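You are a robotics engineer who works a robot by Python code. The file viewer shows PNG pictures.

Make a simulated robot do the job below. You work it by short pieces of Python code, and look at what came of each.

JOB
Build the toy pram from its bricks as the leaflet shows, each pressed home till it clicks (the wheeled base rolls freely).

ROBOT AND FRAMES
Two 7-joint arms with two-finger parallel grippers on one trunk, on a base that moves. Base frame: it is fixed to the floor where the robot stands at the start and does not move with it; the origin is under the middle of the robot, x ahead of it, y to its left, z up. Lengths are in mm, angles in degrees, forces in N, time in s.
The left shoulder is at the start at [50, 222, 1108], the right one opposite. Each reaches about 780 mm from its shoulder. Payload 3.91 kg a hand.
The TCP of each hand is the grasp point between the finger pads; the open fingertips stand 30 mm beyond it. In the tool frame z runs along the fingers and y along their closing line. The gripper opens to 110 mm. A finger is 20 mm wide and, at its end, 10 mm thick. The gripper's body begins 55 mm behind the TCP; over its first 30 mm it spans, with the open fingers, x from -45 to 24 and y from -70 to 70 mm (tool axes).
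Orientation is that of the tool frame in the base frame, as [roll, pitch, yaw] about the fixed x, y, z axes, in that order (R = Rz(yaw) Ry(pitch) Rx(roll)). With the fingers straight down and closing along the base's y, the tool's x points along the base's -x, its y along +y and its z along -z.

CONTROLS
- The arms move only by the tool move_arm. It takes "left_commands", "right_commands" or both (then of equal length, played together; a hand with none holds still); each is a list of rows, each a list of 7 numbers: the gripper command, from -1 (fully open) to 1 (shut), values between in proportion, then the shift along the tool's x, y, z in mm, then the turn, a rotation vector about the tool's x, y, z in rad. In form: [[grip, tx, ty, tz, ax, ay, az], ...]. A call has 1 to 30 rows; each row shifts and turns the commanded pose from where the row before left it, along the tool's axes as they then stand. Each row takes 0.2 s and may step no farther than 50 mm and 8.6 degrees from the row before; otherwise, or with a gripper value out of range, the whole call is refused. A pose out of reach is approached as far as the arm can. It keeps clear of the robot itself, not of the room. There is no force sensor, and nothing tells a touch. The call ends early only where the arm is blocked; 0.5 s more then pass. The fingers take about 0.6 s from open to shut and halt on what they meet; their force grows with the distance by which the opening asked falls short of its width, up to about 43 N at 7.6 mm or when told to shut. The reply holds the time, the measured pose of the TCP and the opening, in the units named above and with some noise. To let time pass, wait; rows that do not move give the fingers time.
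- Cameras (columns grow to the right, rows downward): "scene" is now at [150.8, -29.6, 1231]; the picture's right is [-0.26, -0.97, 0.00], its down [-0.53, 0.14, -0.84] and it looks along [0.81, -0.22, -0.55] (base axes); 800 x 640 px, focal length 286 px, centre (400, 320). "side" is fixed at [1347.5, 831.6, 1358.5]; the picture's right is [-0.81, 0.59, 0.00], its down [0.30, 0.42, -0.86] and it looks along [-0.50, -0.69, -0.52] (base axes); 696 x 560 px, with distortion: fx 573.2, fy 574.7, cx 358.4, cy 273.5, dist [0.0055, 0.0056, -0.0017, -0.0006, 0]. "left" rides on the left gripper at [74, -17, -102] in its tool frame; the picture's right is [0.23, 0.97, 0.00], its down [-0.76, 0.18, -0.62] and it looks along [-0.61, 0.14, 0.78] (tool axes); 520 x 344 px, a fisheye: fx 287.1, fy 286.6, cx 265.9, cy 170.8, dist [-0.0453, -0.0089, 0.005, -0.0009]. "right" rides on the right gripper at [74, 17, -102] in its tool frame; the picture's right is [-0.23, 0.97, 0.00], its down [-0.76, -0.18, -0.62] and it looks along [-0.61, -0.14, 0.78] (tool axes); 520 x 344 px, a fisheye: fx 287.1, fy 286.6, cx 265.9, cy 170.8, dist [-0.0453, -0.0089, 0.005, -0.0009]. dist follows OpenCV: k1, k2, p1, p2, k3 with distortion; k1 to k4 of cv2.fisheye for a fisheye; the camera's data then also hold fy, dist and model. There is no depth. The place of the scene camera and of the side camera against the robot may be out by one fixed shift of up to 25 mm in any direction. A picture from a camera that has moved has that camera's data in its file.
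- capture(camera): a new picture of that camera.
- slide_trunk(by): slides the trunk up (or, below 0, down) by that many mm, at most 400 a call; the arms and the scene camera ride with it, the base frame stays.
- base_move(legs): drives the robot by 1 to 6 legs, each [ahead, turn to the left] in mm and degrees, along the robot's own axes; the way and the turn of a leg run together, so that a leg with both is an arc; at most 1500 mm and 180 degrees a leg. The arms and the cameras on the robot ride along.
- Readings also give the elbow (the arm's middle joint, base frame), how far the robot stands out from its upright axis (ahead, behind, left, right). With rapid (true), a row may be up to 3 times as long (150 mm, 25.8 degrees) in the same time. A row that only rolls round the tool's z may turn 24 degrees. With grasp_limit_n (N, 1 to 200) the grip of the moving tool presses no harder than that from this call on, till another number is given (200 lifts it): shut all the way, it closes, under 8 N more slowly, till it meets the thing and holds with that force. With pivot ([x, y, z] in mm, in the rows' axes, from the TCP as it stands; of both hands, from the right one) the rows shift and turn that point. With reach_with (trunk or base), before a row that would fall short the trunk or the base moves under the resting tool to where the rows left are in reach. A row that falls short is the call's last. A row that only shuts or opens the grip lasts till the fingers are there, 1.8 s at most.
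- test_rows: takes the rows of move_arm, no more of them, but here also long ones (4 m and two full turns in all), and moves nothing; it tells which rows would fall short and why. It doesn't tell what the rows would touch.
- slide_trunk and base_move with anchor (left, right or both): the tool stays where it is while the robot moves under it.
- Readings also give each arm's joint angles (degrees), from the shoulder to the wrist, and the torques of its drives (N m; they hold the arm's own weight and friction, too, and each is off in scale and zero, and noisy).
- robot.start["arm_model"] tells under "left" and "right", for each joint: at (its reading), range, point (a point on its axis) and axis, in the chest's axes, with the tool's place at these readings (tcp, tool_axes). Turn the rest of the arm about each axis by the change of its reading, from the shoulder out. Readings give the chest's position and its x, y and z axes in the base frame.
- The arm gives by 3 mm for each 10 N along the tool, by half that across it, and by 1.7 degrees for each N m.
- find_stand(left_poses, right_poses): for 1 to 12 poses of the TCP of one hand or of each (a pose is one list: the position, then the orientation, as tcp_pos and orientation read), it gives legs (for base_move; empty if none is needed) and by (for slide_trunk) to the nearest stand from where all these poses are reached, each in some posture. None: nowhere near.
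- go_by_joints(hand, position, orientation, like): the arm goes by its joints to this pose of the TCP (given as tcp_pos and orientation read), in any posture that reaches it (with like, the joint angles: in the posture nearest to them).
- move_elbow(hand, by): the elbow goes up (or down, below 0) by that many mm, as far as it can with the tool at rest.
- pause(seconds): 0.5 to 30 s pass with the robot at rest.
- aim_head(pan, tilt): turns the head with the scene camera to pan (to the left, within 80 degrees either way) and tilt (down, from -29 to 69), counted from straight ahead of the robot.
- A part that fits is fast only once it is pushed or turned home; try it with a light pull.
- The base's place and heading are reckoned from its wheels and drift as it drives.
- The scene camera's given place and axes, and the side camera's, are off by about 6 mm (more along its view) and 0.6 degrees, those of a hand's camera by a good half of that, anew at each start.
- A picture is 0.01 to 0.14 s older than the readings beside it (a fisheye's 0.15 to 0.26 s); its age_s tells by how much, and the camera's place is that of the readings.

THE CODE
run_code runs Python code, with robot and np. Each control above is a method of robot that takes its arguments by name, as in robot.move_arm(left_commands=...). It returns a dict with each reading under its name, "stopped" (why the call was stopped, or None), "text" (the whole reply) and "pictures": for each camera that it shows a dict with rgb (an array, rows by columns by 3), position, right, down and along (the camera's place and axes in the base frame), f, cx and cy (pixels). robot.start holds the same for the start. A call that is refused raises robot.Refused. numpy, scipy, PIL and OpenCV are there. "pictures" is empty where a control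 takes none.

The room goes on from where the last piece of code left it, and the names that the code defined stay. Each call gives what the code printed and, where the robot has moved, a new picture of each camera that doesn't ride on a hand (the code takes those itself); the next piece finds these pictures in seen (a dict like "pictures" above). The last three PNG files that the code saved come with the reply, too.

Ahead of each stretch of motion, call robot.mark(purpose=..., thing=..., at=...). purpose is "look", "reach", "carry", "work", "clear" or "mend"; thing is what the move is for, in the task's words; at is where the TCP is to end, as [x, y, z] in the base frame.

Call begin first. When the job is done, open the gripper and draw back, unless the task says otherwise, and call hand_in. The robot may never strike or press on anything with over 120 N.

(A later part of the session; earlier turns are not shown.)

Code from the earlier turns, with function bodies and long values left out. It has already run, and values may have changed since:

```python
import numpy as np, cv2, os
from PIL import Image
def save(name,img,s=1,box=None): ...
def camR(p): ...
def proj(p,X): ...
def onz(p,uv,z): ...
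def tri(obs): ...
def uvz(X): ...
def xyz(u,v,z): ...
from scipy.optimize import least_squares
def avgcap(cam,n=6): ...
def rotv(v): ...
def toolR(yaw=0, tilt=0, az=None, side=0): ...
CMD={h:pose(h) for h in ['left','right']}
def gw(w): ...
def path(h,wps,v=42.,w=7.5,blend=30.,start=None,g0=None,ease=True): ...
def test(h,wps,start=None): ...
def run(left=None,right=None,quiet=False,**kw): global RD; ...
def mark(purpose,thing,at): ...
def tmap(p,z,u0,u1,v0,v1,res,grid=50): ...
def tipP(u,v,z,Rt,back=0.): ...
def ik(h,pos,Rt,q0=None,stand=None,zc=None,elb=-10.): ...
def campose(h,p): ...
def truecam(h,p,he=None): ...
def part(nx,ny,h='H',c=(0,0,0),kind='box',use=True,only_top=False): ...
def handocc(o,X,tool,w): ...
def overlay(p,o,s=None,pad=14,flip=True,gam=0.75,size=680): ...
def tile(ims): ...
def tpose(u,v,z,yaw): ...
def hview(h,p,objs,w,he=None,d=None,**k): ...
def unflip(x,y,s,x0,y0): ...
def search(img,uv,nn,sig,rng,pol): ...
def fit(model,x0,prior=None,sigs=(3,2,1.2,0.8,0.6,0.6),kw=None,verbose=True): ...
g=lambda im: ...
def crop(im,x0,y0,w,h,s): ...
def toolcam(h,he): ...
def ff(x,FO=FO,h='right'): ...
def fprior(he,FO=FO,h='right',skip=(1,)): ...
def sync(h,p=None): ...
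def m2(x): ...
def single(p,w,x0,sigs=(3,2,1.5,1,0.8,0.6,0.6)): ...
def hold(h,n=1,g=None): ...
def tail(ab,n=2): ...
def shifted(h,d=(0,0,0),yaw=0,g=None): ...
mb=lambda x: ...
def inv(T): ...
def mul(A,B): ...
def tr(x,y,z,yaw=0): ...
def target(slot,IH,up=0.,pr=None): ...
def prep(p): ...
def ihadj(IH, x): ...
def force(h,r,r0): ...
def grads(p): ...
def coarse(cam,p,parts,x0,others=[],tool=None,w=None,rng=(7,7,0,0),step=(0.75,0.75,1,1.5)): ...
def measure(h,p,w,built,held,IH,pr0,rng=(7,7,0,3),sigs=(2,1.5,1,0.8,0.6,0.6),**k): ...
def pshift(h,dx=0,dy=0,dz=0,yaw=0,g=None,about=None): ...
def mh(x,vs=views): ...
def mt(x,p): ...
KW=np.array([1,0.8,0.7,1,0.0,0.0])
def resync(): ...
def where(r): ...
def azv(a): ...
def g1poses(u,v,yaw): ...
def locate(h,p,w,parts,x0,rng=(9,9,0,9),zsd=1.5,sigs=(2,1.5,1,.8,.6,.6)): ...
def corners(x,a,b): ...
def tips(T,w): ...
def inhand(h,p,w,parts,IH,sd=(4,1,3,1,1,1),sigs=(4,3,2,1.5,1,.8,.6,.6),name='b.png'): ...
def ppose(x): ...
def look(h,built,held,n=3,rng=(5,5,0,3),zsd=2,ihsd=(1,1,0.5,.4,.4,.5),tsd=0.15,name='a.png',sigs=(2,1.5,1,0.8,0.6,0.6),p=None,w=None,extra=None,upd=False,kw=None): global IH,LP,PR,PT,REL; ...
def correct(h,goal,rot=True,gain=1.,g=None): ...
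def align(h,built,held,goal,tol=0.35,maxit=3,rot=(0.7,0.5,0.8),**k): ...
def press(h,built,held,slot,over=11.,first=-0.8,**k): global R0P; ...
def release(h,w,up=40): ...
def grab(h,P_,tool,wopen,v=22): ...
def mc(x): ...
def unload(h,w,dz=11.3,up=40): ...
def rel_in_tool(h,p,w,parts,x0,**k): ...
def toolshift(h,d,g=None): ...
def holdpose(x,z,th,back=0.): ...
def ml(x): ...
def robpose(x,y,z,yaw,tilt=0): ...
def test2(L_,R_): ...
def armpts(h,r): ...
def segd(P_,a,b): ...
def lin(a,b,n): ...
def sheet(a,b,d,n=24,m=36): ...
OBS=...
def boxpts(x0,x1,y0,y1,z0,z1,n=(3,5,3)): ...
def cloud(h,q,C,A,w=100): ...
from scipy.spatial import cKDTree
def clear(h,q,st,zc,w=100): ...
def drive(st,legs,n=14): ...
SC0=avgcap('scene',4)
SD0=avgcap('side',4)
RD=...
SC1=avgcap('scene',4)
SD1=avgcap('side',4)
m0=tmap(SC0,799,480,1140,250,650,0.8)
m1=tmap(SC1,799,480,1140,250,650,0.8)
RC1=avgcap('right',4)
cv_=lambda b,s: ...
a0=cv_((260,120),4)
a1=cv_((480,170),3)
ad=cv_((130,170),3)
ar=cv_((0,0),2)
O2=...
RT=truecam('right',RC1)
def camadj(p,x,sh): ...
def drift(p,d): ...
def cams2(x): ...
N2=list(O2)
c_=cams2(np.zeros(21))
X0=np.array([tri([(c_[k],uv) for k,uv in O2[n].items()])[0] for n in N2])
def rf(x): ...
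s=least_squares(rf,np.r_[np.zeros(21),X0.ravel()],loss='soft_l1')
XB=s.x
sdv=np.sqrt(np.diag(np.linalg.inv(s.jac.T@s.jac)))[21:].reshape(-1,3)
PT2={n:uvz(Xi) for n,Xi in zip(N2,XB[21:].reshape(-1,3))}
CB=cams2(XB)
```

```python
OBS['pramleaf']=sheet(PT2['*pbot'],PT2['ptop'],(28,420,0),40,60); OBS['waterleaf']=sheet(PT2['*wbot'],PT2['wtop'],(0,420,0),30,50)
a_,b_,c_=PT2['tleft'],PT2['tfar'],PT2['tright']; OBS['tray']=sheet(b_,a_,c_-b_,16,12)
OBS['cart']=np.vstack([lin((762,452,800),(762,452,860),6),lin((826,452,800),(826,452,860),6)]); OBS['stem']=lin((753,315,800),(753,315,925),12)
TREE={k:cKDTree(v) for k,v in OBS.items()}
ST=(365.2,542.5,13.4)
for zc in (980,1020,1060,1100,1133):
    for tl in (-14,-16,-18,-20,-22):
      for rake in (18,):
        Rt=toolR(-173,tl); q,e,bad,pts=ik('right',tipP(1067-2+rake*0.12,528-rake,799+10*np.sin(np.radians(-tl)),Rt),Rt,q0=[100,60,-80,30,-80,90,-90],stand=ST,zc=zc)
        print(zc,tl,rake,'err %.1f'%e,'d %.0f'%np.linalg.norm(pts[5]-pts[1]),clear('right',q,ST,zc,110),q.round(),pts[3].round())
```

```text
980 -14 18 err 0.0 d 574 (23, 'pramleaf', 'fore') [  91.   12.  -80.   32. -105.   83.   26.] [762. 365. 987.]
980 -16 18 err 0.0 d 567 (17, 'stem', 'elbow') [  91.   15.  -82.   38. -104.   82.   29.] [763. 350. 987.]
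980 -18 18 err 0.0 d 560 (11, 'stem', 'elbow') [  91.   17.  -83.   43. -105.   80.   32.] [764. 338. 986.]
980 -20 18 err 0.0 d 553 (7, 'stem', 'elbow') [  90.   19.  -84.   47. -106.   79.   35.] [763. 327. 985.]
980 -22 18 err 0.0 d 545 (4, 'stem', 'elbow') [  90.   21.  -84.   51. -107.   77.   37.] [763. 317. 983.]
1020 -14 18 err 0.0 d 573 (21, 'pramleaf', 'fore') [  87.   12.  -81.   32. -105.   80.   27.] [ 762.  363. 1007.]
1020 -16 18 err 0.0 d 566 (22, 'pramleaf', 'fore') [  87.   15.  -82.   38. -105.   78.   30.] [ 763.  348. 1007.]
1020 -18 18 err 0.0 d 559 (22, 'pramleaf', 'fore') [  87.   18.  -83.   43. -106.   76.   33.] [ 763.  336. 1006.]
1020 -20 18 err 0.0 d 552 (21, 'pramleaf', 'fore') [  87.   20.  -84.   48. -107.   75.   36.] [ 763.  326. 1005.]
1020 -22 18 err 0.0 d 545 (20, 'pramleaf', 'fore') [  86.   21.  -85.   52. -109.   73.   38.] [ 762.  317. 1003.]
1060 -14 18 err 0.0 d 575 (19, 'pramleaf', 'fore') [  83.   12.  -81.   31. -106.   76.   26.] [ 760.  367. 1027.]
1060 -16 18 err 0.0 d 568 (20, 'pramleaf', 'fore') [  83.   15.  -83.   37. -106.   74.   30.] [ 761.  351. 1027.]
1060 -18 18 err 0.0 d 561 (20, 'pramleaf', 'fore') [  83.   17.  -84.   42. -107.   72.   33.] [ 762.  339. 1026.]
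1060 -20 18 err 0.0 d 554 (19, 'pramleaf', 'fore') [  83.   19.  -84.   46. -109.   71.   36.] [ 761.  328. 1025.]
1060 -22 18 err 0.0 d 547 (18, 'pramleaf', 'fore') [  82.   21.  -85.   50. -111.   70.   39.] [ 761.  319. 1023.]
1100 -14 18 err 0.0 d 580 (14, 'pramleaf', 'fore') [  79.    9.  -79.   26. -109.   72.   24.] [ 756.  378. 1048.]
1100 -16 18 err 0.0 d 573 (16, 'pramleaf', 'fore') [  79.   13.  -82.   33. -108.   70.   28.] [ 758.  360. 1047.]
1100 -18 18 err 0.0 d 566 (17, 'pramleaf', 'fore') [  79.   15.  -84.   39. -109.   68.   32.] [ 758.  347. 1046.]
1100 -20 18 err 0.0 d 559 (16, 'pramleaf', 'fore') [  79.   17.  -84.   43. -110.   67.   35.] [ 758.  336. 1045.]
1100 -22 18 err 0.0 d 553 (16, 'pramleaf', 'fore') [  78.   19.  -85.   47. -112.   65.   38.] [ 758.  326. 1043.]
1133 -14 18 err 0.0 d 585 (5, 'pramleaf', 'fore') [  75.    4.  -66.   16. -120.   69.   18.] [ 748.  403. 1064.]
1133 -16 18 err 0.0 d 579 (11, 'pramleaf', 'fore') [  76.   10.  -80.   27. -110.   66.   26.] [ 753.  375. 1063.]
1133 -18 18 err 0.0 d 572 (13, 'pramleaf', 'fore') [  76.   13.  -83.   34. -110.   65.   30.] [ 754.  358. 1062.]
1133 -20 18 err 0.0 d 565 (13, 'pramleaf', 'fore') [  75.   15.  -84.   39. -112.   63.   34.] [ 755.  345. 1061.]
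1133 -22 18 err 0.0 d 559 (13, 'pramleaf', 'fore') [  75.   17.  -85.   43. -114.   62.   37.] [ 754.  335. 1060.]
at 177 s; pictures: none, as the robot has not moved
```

```python
save('a.png',SD1['rgb'],3,(420,180,696,520)); save('b.png',SD0['rgb'],3,(420,120,696,400))
Rg=toolR(-173,-16)
wps=[(tipP(900,400,960,Rg),Rg,gw(100)),(tipP(1020,440,890,Rg),Rg,gw(110)),(tipP(1058,495,838,Rg),Rg,gw(110)),(tipP(1066,510,820,Rg),Rg,gw(110)),(tipP(1067,510,802,Rg),Rg,gw(110))]
test('right',wps)
for zc in (1133,1078):
    q=RD['right_joint angles']; out=[]
    for a in path('right',wps):
        q,e,bad,pts=ik('right',a[0],a[1],q0=q,stand=ST,zc=zc); out.append((uvz(a[0]).round().tolist(),round(np.linalg.norm(pts[5]-pts[1])),clear('right',q,ST,zc,110)))
    for o in out: print(zc,o)
    print('left',clear('left',RD['left_joint angles'],ST,zc,84))
```

```text
every row is in reach
1133 ([733.0, 407.0, 1038.0], 246, (86, 'stem', 'finger'))
1133 ([768.0, 405.0, 1027.0], 273, (80, 'stem', 'finger'))
1133 ([805.0, 403.0, 1016.0], 304, (84, 'pramleaf', 'finger'))
1133 ([843.0, 401.0, 1004.0], 336, (54, 'pramleaf', 'finger'))
1133 ([880.0, 401.0, 992.0], 369, (45, 'pramleaf', 'finger'))
1133 ([914.0, 407.0, 976.0], 402, (34, 'pramleaf', 'body'))
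1133 ([947.0, 417.0, 957.0], 436, (25, 'pramleaf', 'body'))
1133 ([979.0, 428.0, 938.0], 470, (20, 'pramleaf', 'body'))
1133 ([1009.0, 442.0, 918.0], 502, (22, 'pramleaf', 'body'))
1133 ([1029.0, 464.0, 895.0], 529, (27, 'pramleaf', 'fore'))
1133 ([1046.0, 490.0, 870.0], 554, (17, 'pramleaf', 'fore'))
1133 ([1058.0, 508.0, 843.0], 575, (11, 'pramleaf', 'fore'))
1133 ([1059.0, 509.0, 831.0], 578, (11, 'pramleaf', 'fore'))
left (49, 'waterleaf', 'finger')
1078 ([733.0, 407.0, 1038.0], 271, (86, 'stem', 'finger'))
1078 ([768.0, 405.0, 1027.0], 293, (80, 'stem', 'finger'))
1078 ([805.0, 403.0, 1016.0], 320, (84, 'pramleaf', 'finger'))
1078 ([843.0, 401.0, 1004.0], 349, (54, 'pramleaf', 'finger'))
1078 ([880.0, 401.0, 992.0], 380, (45, 'pramleaf', 'finger'))
1078 ([914.0, 407.0, 976.0], 410, (34, 'pramleaf', 'body'))
1078 ([947.0, 417.0, 957.0], 440, (25, 'pramleaf', 'body'))
1078 ([979.0, 428.0, 938.0], 471, (20, 'pramleaf', 'body'))
1078 ([1009.0, 442.0, 918.0], 501, (22, 'pramleaf', 'body'))
1078 ([1029.0, 464.0, 895.0], 526, (27, 'pramleaf', 'fore'))
1078 ([1046.0, 490.0, 870.0], 549, (18, 'pramleaf', 'fore'))
1078 ([1058.0, 508.0, 843.0], 567, (16, 'pramleaf', 'fore'))
1078 ([1059.0, 509.0, 831.0], 570, (18, 'pramleaf', 'fore'))
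left (22, 'waterleaf', 'finger')
at 177 s; pictures: scene, side, a.png, b.png
```

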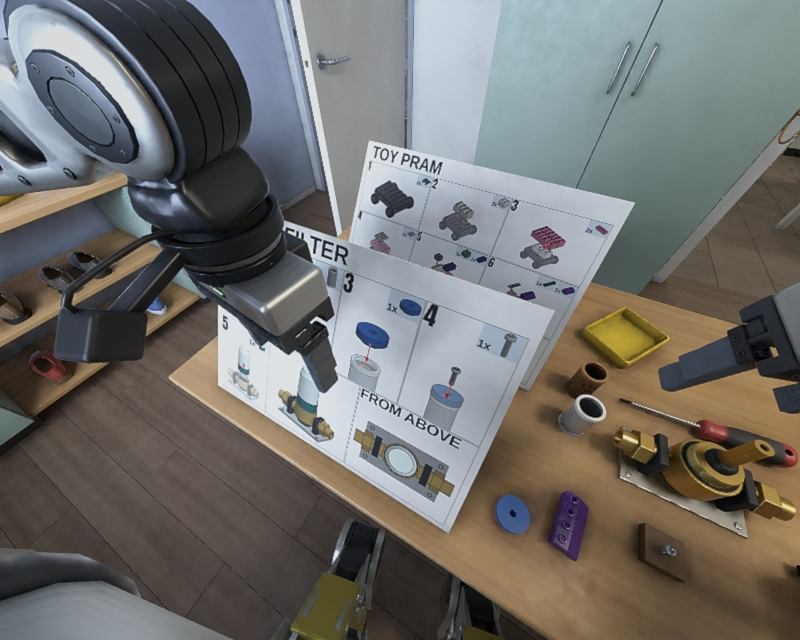

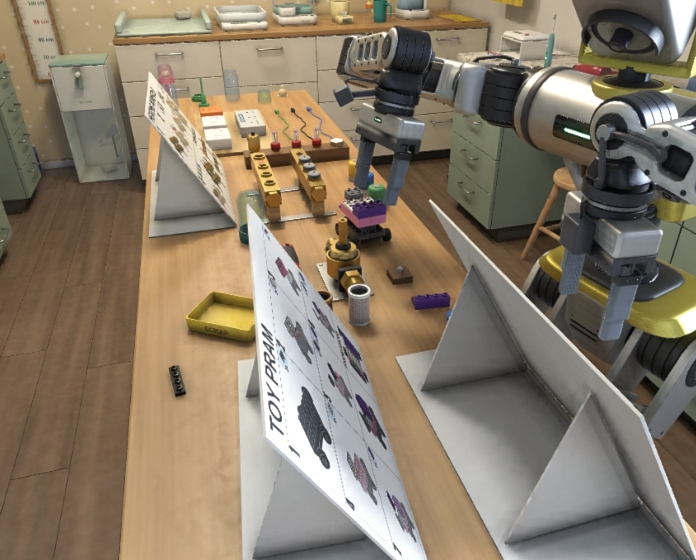

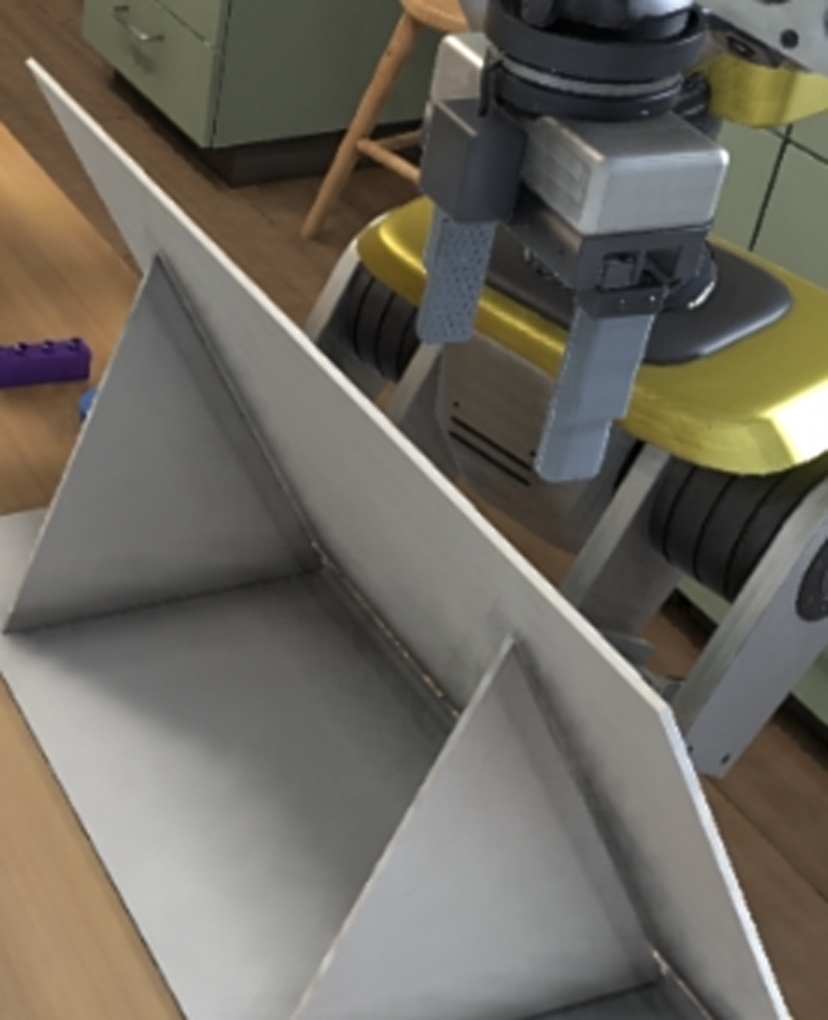

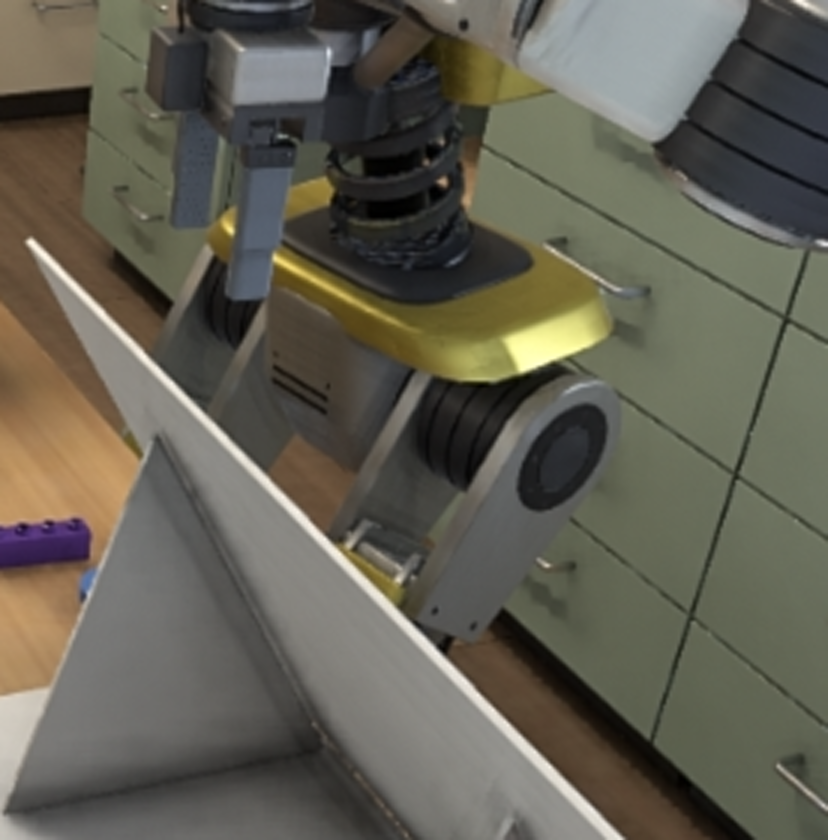

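```python
h='right'; Rg=toolR(-173,-17)
wps=[(tipP(900,390,965,Rg),Rg,gw(100)),(tipP(1025,430,890,Rg),Rg,-1.),(tipP(1058,492,832,Rg),Rg,-1.)]
mark('reach','black handle plate',tipP(1067,508,802,Rg))
r=run(right=tail(path(h,wps,v=38),3)); print(r['chest position'],clear(h,r['right_joint angles'],ST,r['chest position'][2],110))
p=avgcap(h,5); save('a.png',p['rgb'],2)
```

```text
right t 180.1 uvz [1047.33  490.23  859.4 ] err [-1.96 -0.71 -1.29] rot err [0.08 0.11 0.03] w 108.5 q [78.0, 21.0, -84.2, 46.3, -108.5, 69.0, 34.1] elbow [ 758.69  318.53 1078.3 ]
[526.3, 389.3, 1135.3] (21, 'pramleaf', 'fore')
at 180 s; pictures: scene, side, a.png
```

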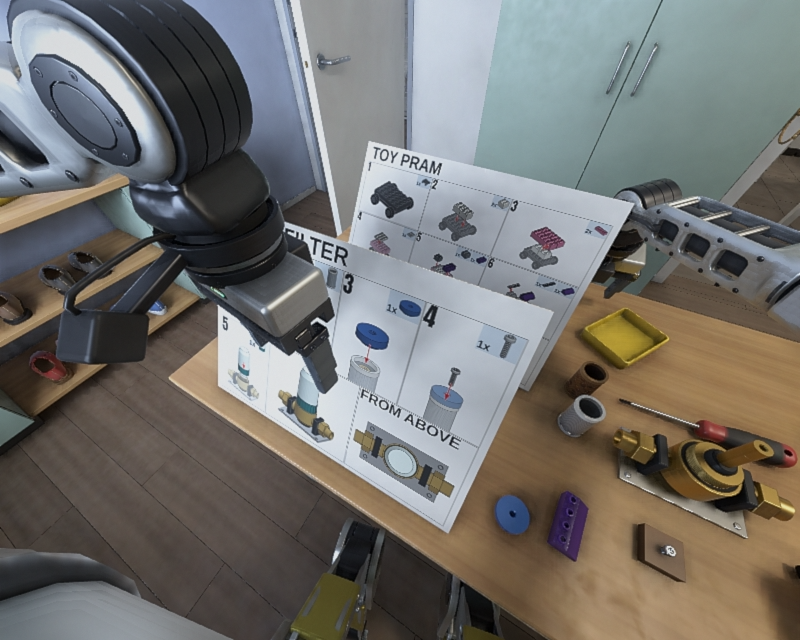

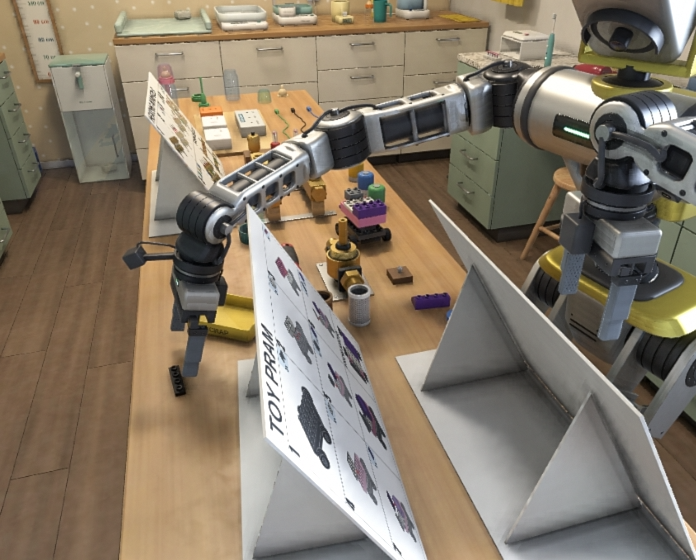

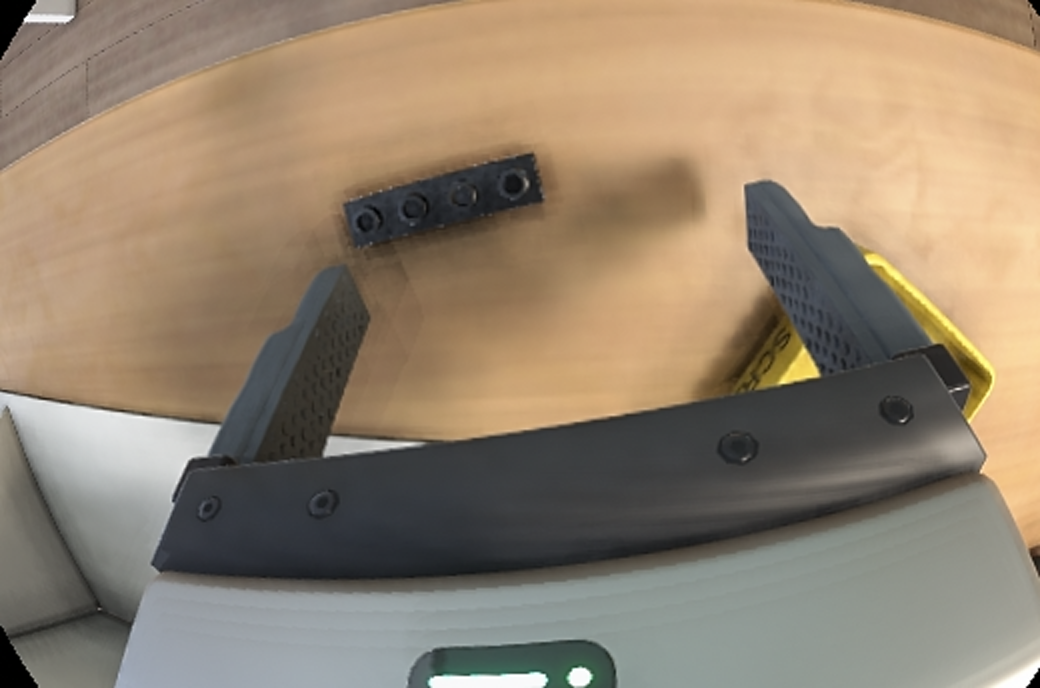

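```python
BK=[part(1,4,'Hp')]
xk,im=locate(h,p,108.5,BK,[1067,528,798,7],rng=(9,9,0,6),zsd=2.5); save('a.png',im)
m=campose(h,p); print(uvz(m[0]),uvz(m[0]-CMD[h][0]))
s2=avgcap('scene',3); d2=avgcap('side',3); save('b.png',s2['rgb'],5,(570,160,750,310)); save('c.png',d2['rgb'],5,(150,130,330,300))
```

```text
[1067.47  523.48  797.62    7.99] sd [0.05 0.14 0.39 0.12] score 0.85
[1045.16  488.88  858.77] [-4.14 -2.05 -1.92]
at 180 s; pictures: a.png, b.png, c.png
```

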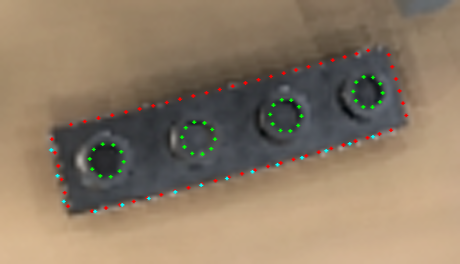

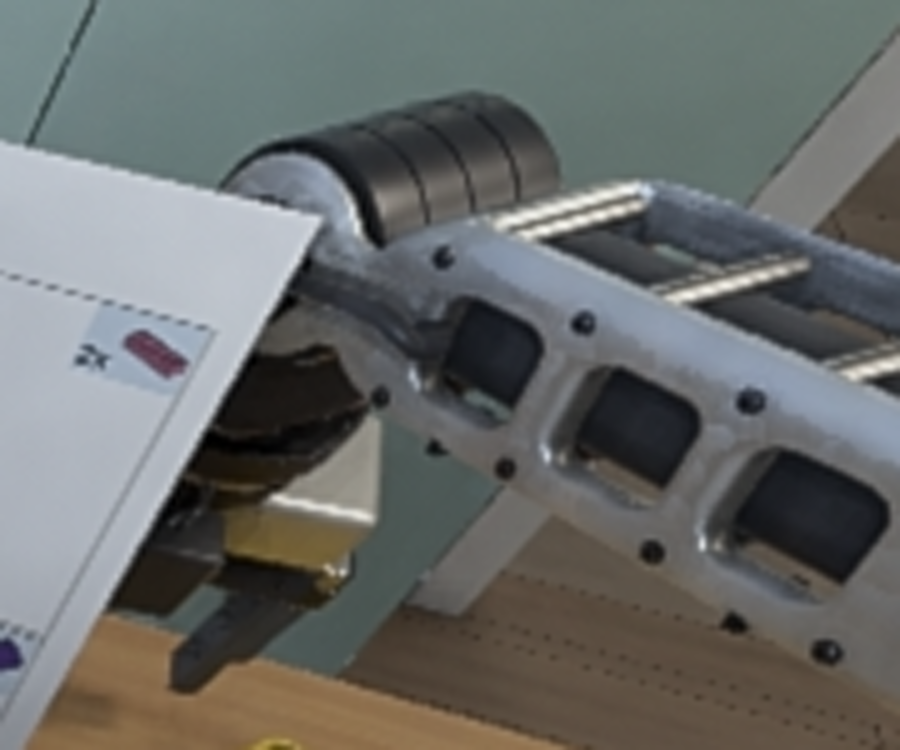

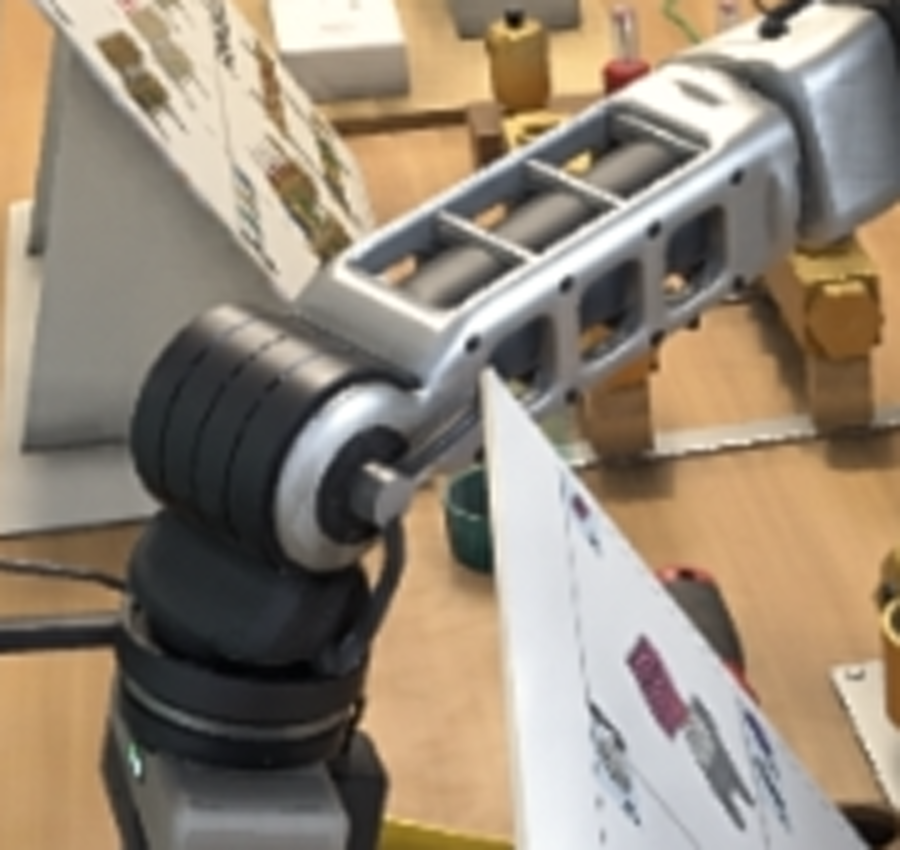

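```python
cB=camadj(s2,XB[:6],XB[12:15]); cD=CB['D']
b_=cv_((570,160),5); d_=cv_((150,130),5)
Bo=[]
for pb,pd in [((443,258),(472,344)),((583,322),(567,284)),((752,401),(654,229)),((652,551),(571,397)),((322,216),(487,368)),((430,345),(480,415))]:
    X,e=tri([(cB,b_(*pb)),(cD,d_(*pd))]); print(uvz(X).round(1),np.round(e,1)); Bo.append(uvz(X))
Bo=np.array(Bo); ax_=Bo[0]-Bo[2]; ax_/=np.linalg.norm(ax_); n_=np.cross([0,0,1],ax_); n_/=np.linalg.norm(n_); print(ax_,n_,'gap to side face',(Bo[4]-Bo[0])@n_)
A_=uvz(armpts(h,RD)); print(A_.round(),'bolts from axis',(Bo[:3]-A_[5])@n_)
```

```text
[ 935.9  480.7 1057.6] [0.4 0.4]
[ 905.9  457.  1062.5] [0.4 0.4]
[ 876.4  432.4 1066.6] [0.5 0.5]
[ 904.1  413.7 1011.2] [3.4 3.4]
[ 934.7  509.4 1062.4] [0.1 0.1]
[ 935.9  471.8 1034.3] [2.4 2.4]
[ 0.77  0.63 -0.12] [-0.63  0.78  0.  ] gap to side face 23.047702617076514
[[ 452.  401. 1135.]
 [ 467.  338. 1135.]
 [ 554.  326. 1118.]
 [ 759.  318. 1078.]
 [ 842.  360. 1064.]
 [ 994.  482. 1041.]
 [1010.  484.  989.]] bolts from axis [35.51 36.09 35.51]
at 180 s; pictures: none, as the robot has not moved
```

```python
Pk=tpose(*xk); Rg=toolR(xk[3]-180,-16.5)
def kpose(x,y,z): return Pk[0]+Pk[1]@np.array([x,y,z])-Rg[:,2]*30
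off=CMD[h][0]-m[0]
G1=kpose(2,-18.5,14)+off*0.7
r=run(right=tail(path(h,[(kpose(0,-21,22)+off*0.7,Rg,-1.),(G1,Rg,-1.)],v=16,blend=8),3)); print(r['chest position'],clear(h,r['right_joint angles'],ST,r['chest position'][2],110))
p=avgcap(h,5)
xk2,im=locate(h,p,108.5,BK,xk,rng=(6,6,0,3),zsd=3); save('a.png',im); save('b.png',p['rgb'],2)
Tt=mul(inv(tpose(*xk2)),campose(h,p)); tipk=Tt[0]+Tt[1][:,2]*30; print('tip in plate frame',tipk,Tt[1])
```

```text
right t 181.6 uvz [1065.69  503.41  842.1 ] err [-0.79 -2.28  0.38] rot err [-0.19 -0.03 -0.05] w 108.5 q [77.4, 9.6, -82.9, 25.1, -106.3, 65.6, 23.0] elbow [ 756.93  380.71 1072.3 ]
[526.2, 389.3, 1135.3] (14, 'pramleaf', 'fore')
[1068.09  522.56  795.7     7.77] sd [0.08 0.07 0.28 0.13] score 0.82
tip in plate frame [  2.87 -17.95  16.77] [[ 0.96  0.    0.28]
 [ 0.   -1.   -0.  ]
 [ 0.28  0.   -0.96]]
at 182 s; pictures: scene, side, a.png, b.png
```

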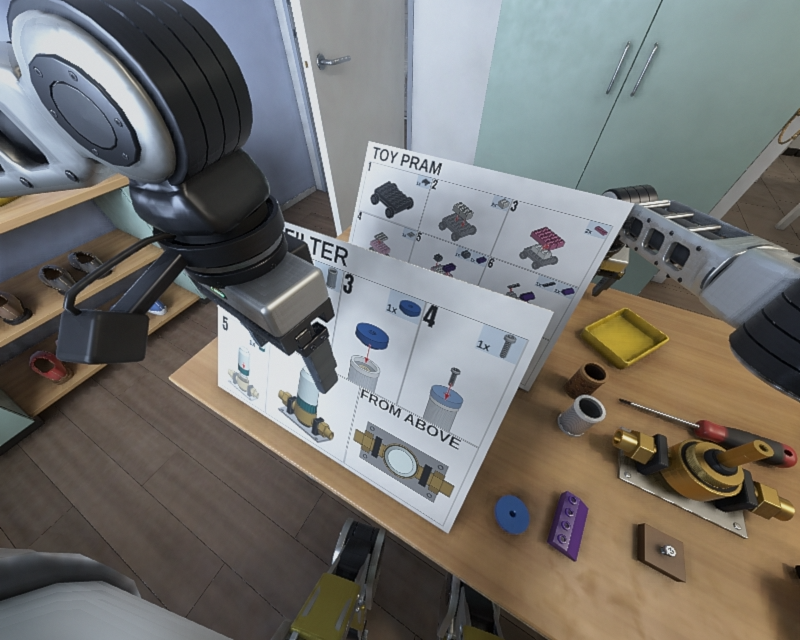

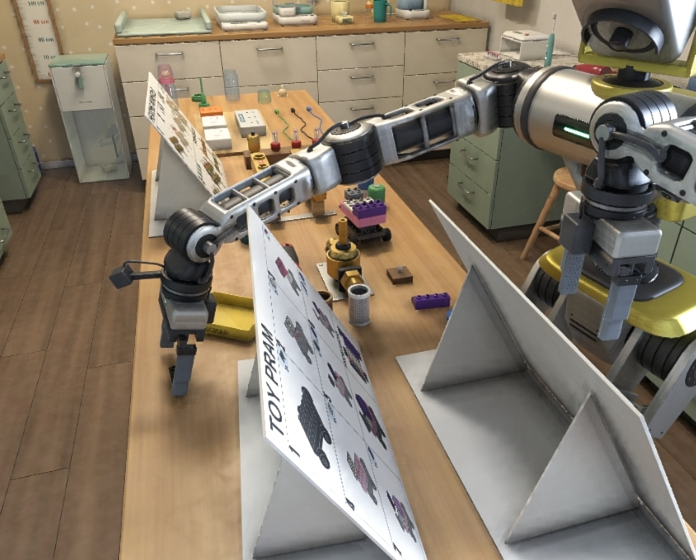

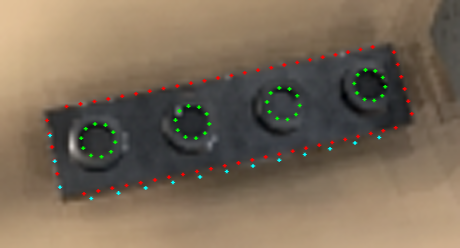

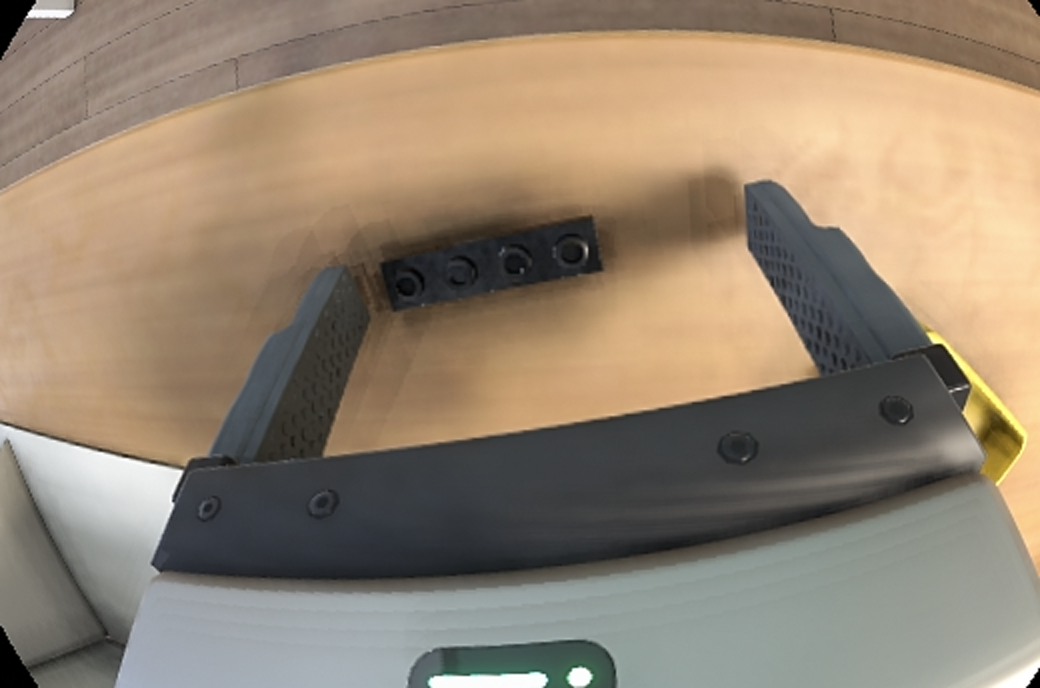

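```python
tip0=CMD[h][0]+CMD[h][1][:,2]*30
Rg=toolR(7.9-180,-17.5); G2=tip0+Pk[1]@np.array([-0.3,0.3,-12.6])-Rg[:,2]*30
r0=RD
r=run(right=tail(path(h,[(G2,Rg,-1.)],v=7),3)); print(force(h,r,r0)[0],r['chest position'])
p=avgcap(h,6)
xk2,im=locate(h,p,108.5,BK,xk,rng=(6,6,0,3),zsd=3); save('a.png',im); save('b.png',p['rgb'],4,(140,70,420,220))
Tt=mul(inv(tpose(*xk2)),campose(h,p)); tipk=Tt[0]+Tt[1][:,2]*30; print('tip in plate frame',tipk,Tt[1])
```

```text
right t 183.1 uvz [1066.91  505.33  831.  ] err [ 1.27 -0.56  2.03] rot err [-0.03  0.2  -0.3 ] w 108.5 q [76.4, 9.4, -83.2, 24.6, -106.7, 63.6, 23.4] elbow [ 756.64  379.44 1069.5 ]
[ 3.78  3.24 -5.92] [525.4, 390.4, 1134.9]
[1068.25  523.1   796.44    8.09] sd [0.07 0.06 0.25 0.11] score 0.81
tip in plate frame [  3.41 -17.77   6.64] [[ 0.95 -0.01  0.3 ]
 [-0.01 -1.   -0.  ]
 [ 0.3   0.   -0.95]]
at 183 s; pictures: scene, side, a.png, b.png
```

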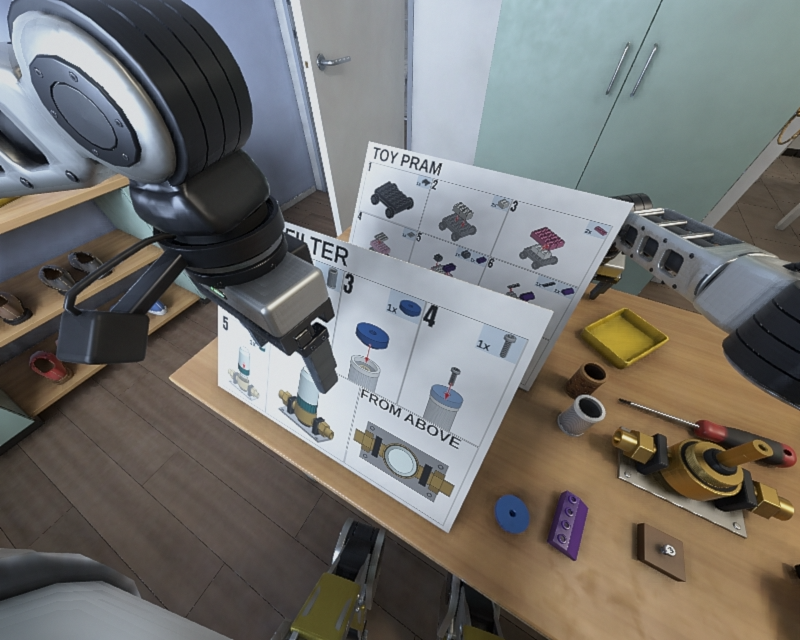

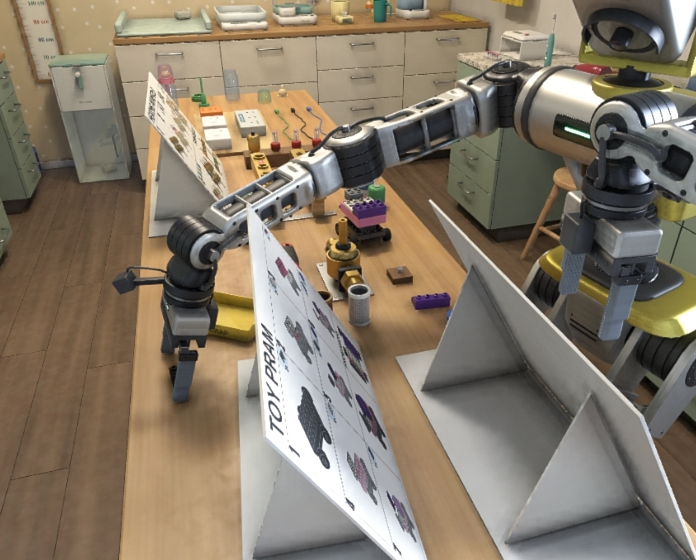

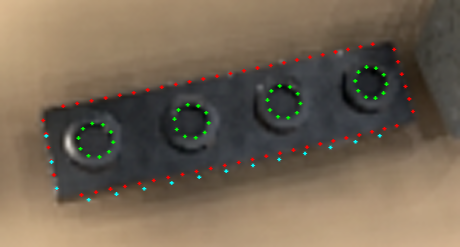

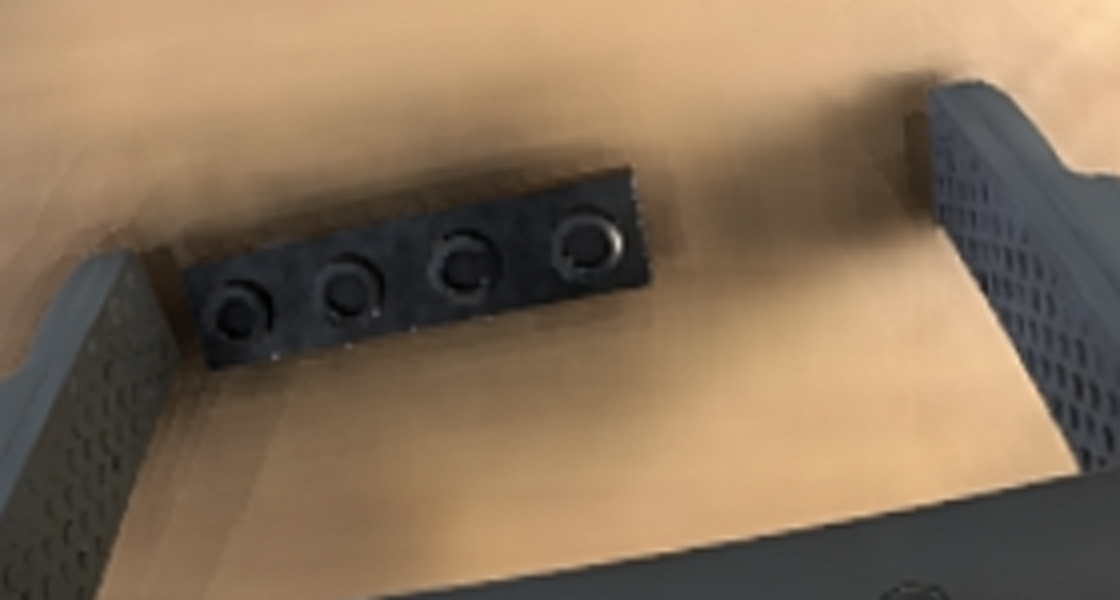

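```python
def kfit(p,w,x0,kw):
    x,sd,o=fit(lambda x:[hview(h,p,[(BK,tpose(*x))],w)],x0,sigs=(1.5,1,.8,.6,.6),kw=kw,verbose=False)
    Tt=mul(inv(tpose(*x)),campose(h,p)); return x,Tt[0]+Tt[1][:,2]*30
print(KW)
for kw in ([1,0,1,1,0,0],[0,0,0,1,0,0],[1,0,1,0,0,0]): print(kfit(p,108.5,xk2,kw))
pk_=p
a=(CMD[h][0]+Pk[1]@np.array([-0.6,0,-2.8]),CMD[h][1],-1.)
r1=RD; r=run(right=[a]*4); print(force(h,r,r1)[0],force(h,r,r0)[0])
p=avgcap(h,6)
xk2,im=locate(h,p,108.5,BK,xk,rng=(6,6,0,3),zsd=3); save('b.png',p['rgb'],4,(140,70,420,220))
for kw in ([1,0,1,1,0,0],[0,0,0,1,0,0],[1,0,1,0,0,0]): print(kfit(p,108.5,xk2,kw))
```

```text
[1.  0.8 0.7 1.  0.  0. ]
(array([1068.29,  523.07,  796.57,    8.07]), array([  3.37, -17.74,   6.51]))
(array([1068.5 ,  522.68,  797.63,    7.93]), array([  3.26, -17.31,   5.46]))
(array([1068.31,  523.17,  796.61,    8.12]), array([  3.33, -17.84,   6.48]))
right t 184.0 uvz [1066.82  505.29  831.  ] err [ 1.77 -0.51  4.83] rot err [ 0.11 -0.09 -0.17] w 108.5 q [76.3, 9.6, -83.3, 25.2, -106.9, 63.4, 23.8] elbow [ 750.55  377.17 1067.9 ]
[-1.72 -0.64 -3.27] [ 2.12  2.62 -9.23]
[1068.16  523.08  796.98    7.92] sd [0.07 0.06 0.24 0.11] score 0.77
(array([1068.19,  523.05,  797.09,    7.94]), array([  3.34, -17.74,   6.37]))
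(array([1068.4 ,  522.62,  798.22,    7.81]), array([  3.24, -17.28,   5.24]))
(array([1068.25,  523.15,  797.17,    8.01]), array([  3.26, -17.83,   6.29]))
at 184 s; pictures: scene, side, b.png
```

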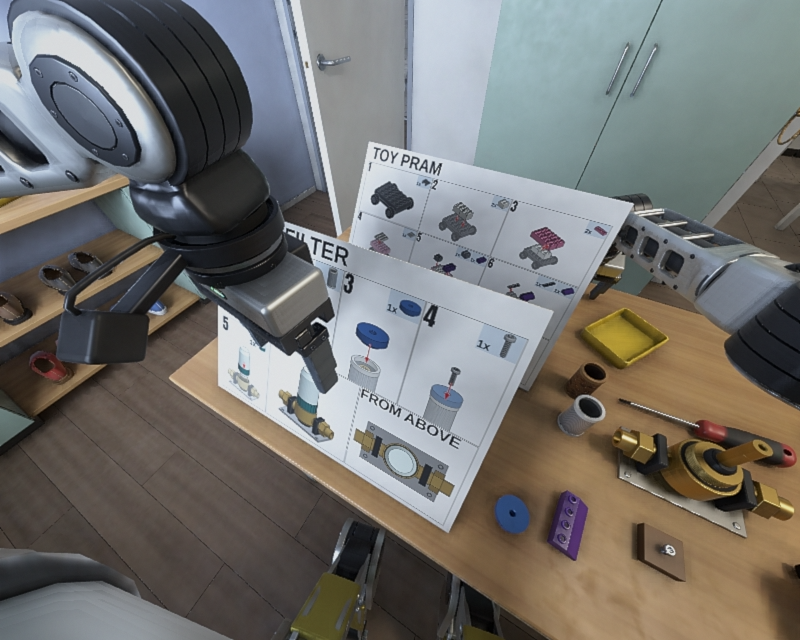

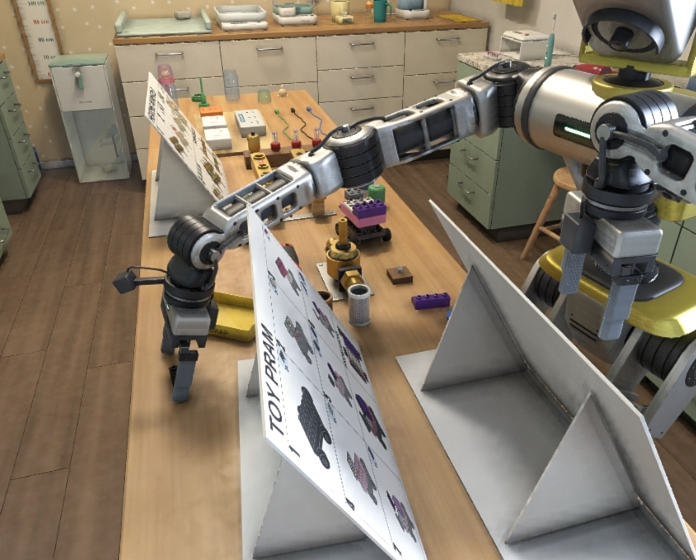

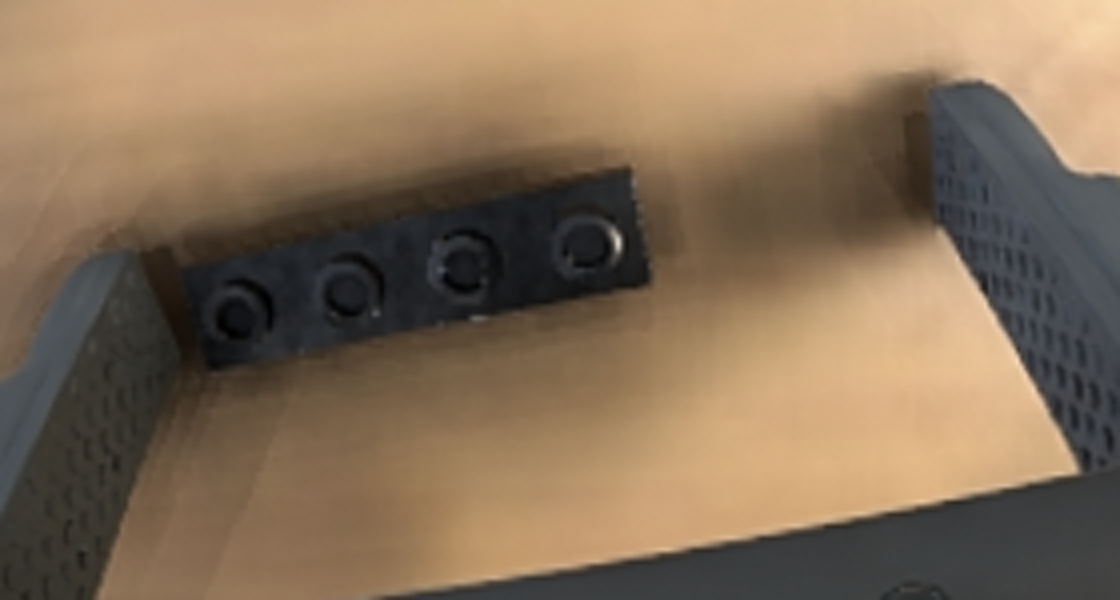

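```python
P0=CMD[h][0]+Pk[1]@np.array([1.0,0,3.9])
r=run(right=[(P0,Rg,-1.)]+[(P0,Rg,gw(w_)) for w_ in (100,89,78,68)]+[(P0,Rg,1.)]); print(force(h,r,r0)[0])
p=avgcap(h,6); w=r['right_grip_width']
x0=xk2.copy(); x0[:2]+=[17.6*np.sin(np.radians(8)),-17.6*np.cos(np.radians(8))]
xk3,im=locate(h,p,w,BK,x0,rng=(5,5,0,3),zsd=3); save('a.png',im); save('b.png',p['rgb'],4,(140,70,420,220))
for kw in ([1,0,1,1,0,0],[0,0,0,1,0,0],[1,0,1,0,0,0]): print(kfit(p,w,xk3,kw))
IH=mul(inv(campose(h,p)),tpose(*xk3)); print(IH)
```

```text
right t 186.5 uvz [1065.69  506.38  832.2 ] err [-0.34  0.44  2.13] rot err [ 0.04 -0.3  -0.1 ] w 62.9 q [76.3, 9.8, -83.4, 25.6, -107.0, 63.4, 24.2] elbow [ 750.57  379.2  1067.8 ]
[ 1.82  0.49 -5.33]
[1070.4   506.58  797.65    7.81] sd [0.08 0.07 0.34 0.1 ] score 0.81
(array([1070.42,  506.58,  797.7 ,    7.81]), array([ 3.76, -0.09,  7.02]))
(array([1070.12,  506.56,  796.88,    8.1 ]), array([ 4.06, -0.14,  7.84]))
(array([1070.47,  506.65,  797.89,    7.75]), array([ 3.7 , -0.14,  6.83]))
(array([-5.76, -0.09, 35.58]), array([[ 0.95, -0.  ,  0.31],
       [-0.  , -1.  ,  0.  ],
       [ 0.31, -0.  , -0.95]]))
at 187 s; pictures: scene, side, a.png, b.png
```

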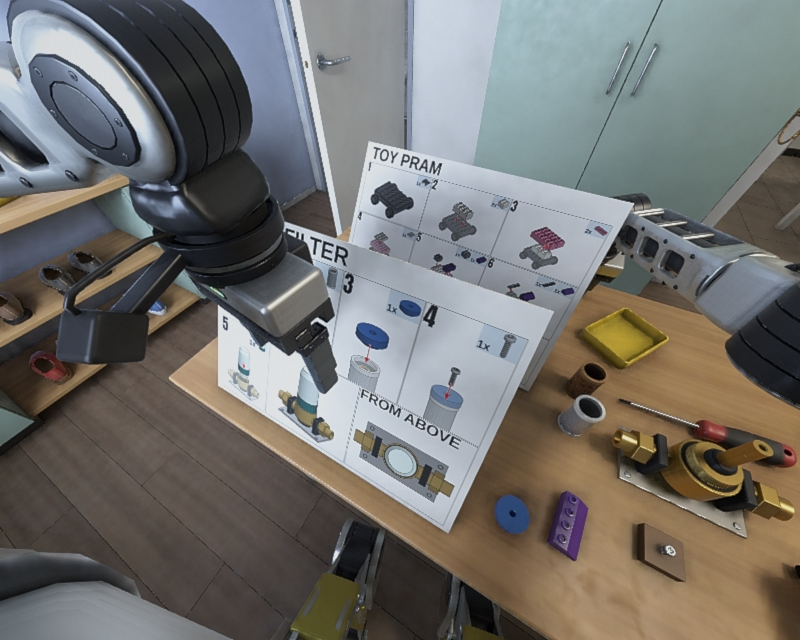

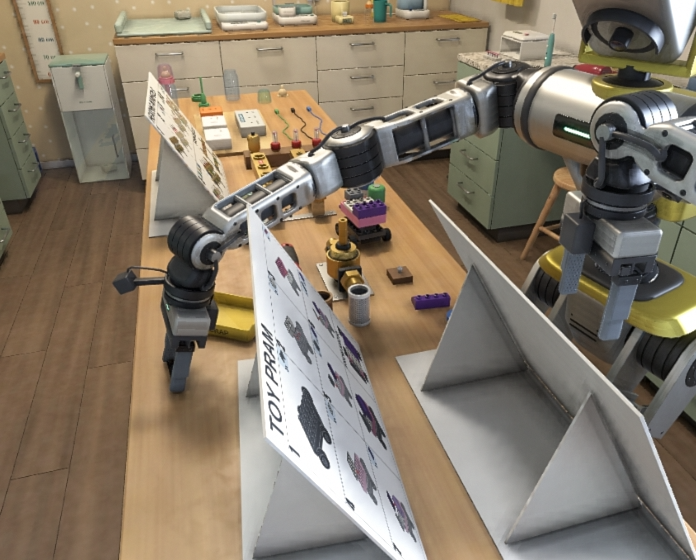

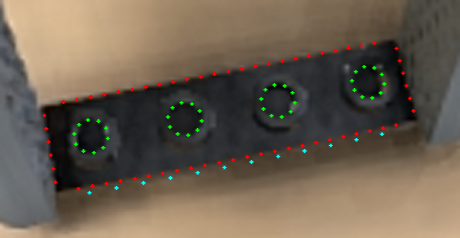

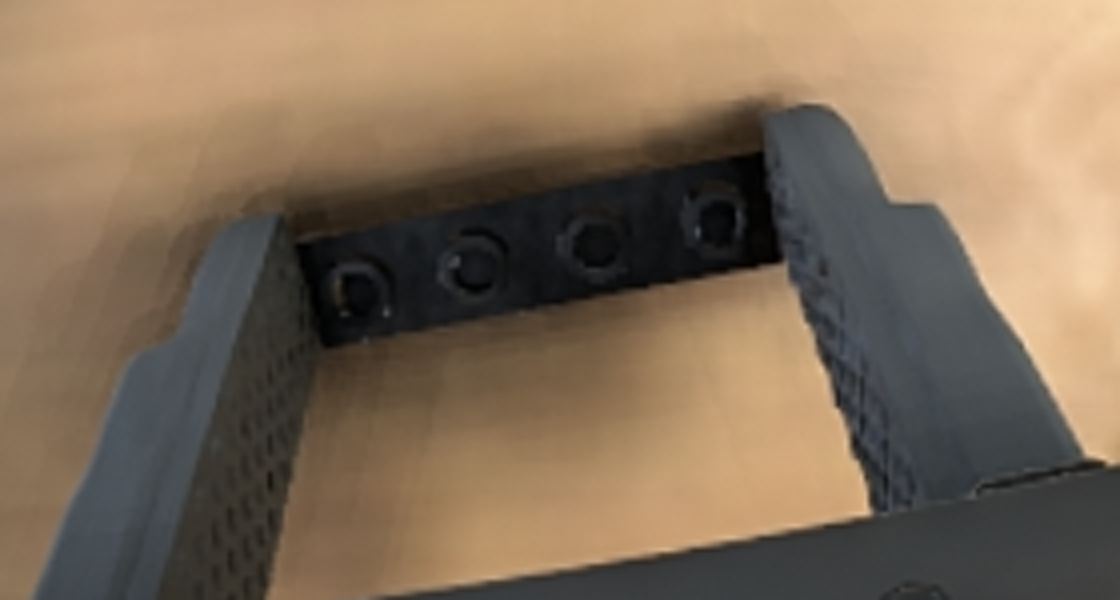

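```python
IH0k=IH; pk0=p
mark('carry','black handle plate',xyz(678,103,925))
r=run(right=tail(path(h,[(P0+xyz(-2,-1,12),Rg,1.),(tipP(1052,484,838,Rg),Rg,1.)],v=14,blend=8),2))
p=avgcap(h,6); w=r['right_grip_width']
I1=inhand(h,p,w,BK,IH,sd=(2,1,3,1,5,1),sigs=(2,1.5,1,.8,.6,.6),name='a.png'); save('b.png',p['rgb'],4,(140,70,420,220))
```

```text
right t 188.2 uvz [1041.5   483.92  866.1 ] err [-1.56  1.16 -0.51] rot err [-0.07 -0.21 -0.23] w 62.9 q [78.4, 24.2, -84.6, 51.8, -109.0, 69.3, 35.8] elbow [ 755.38  302.71 1078.1 ]
 pts 112 wrms px 0.54
adj [-0.05  0.1  -0.45  0.97 -0.16 -0.25] sd [0.14 0.09 0.35 0.75 0.75 0.19] pos [-5.94 -0.19 35.99]
at 188 s; pictures: scene, side, a.png, b.png
```

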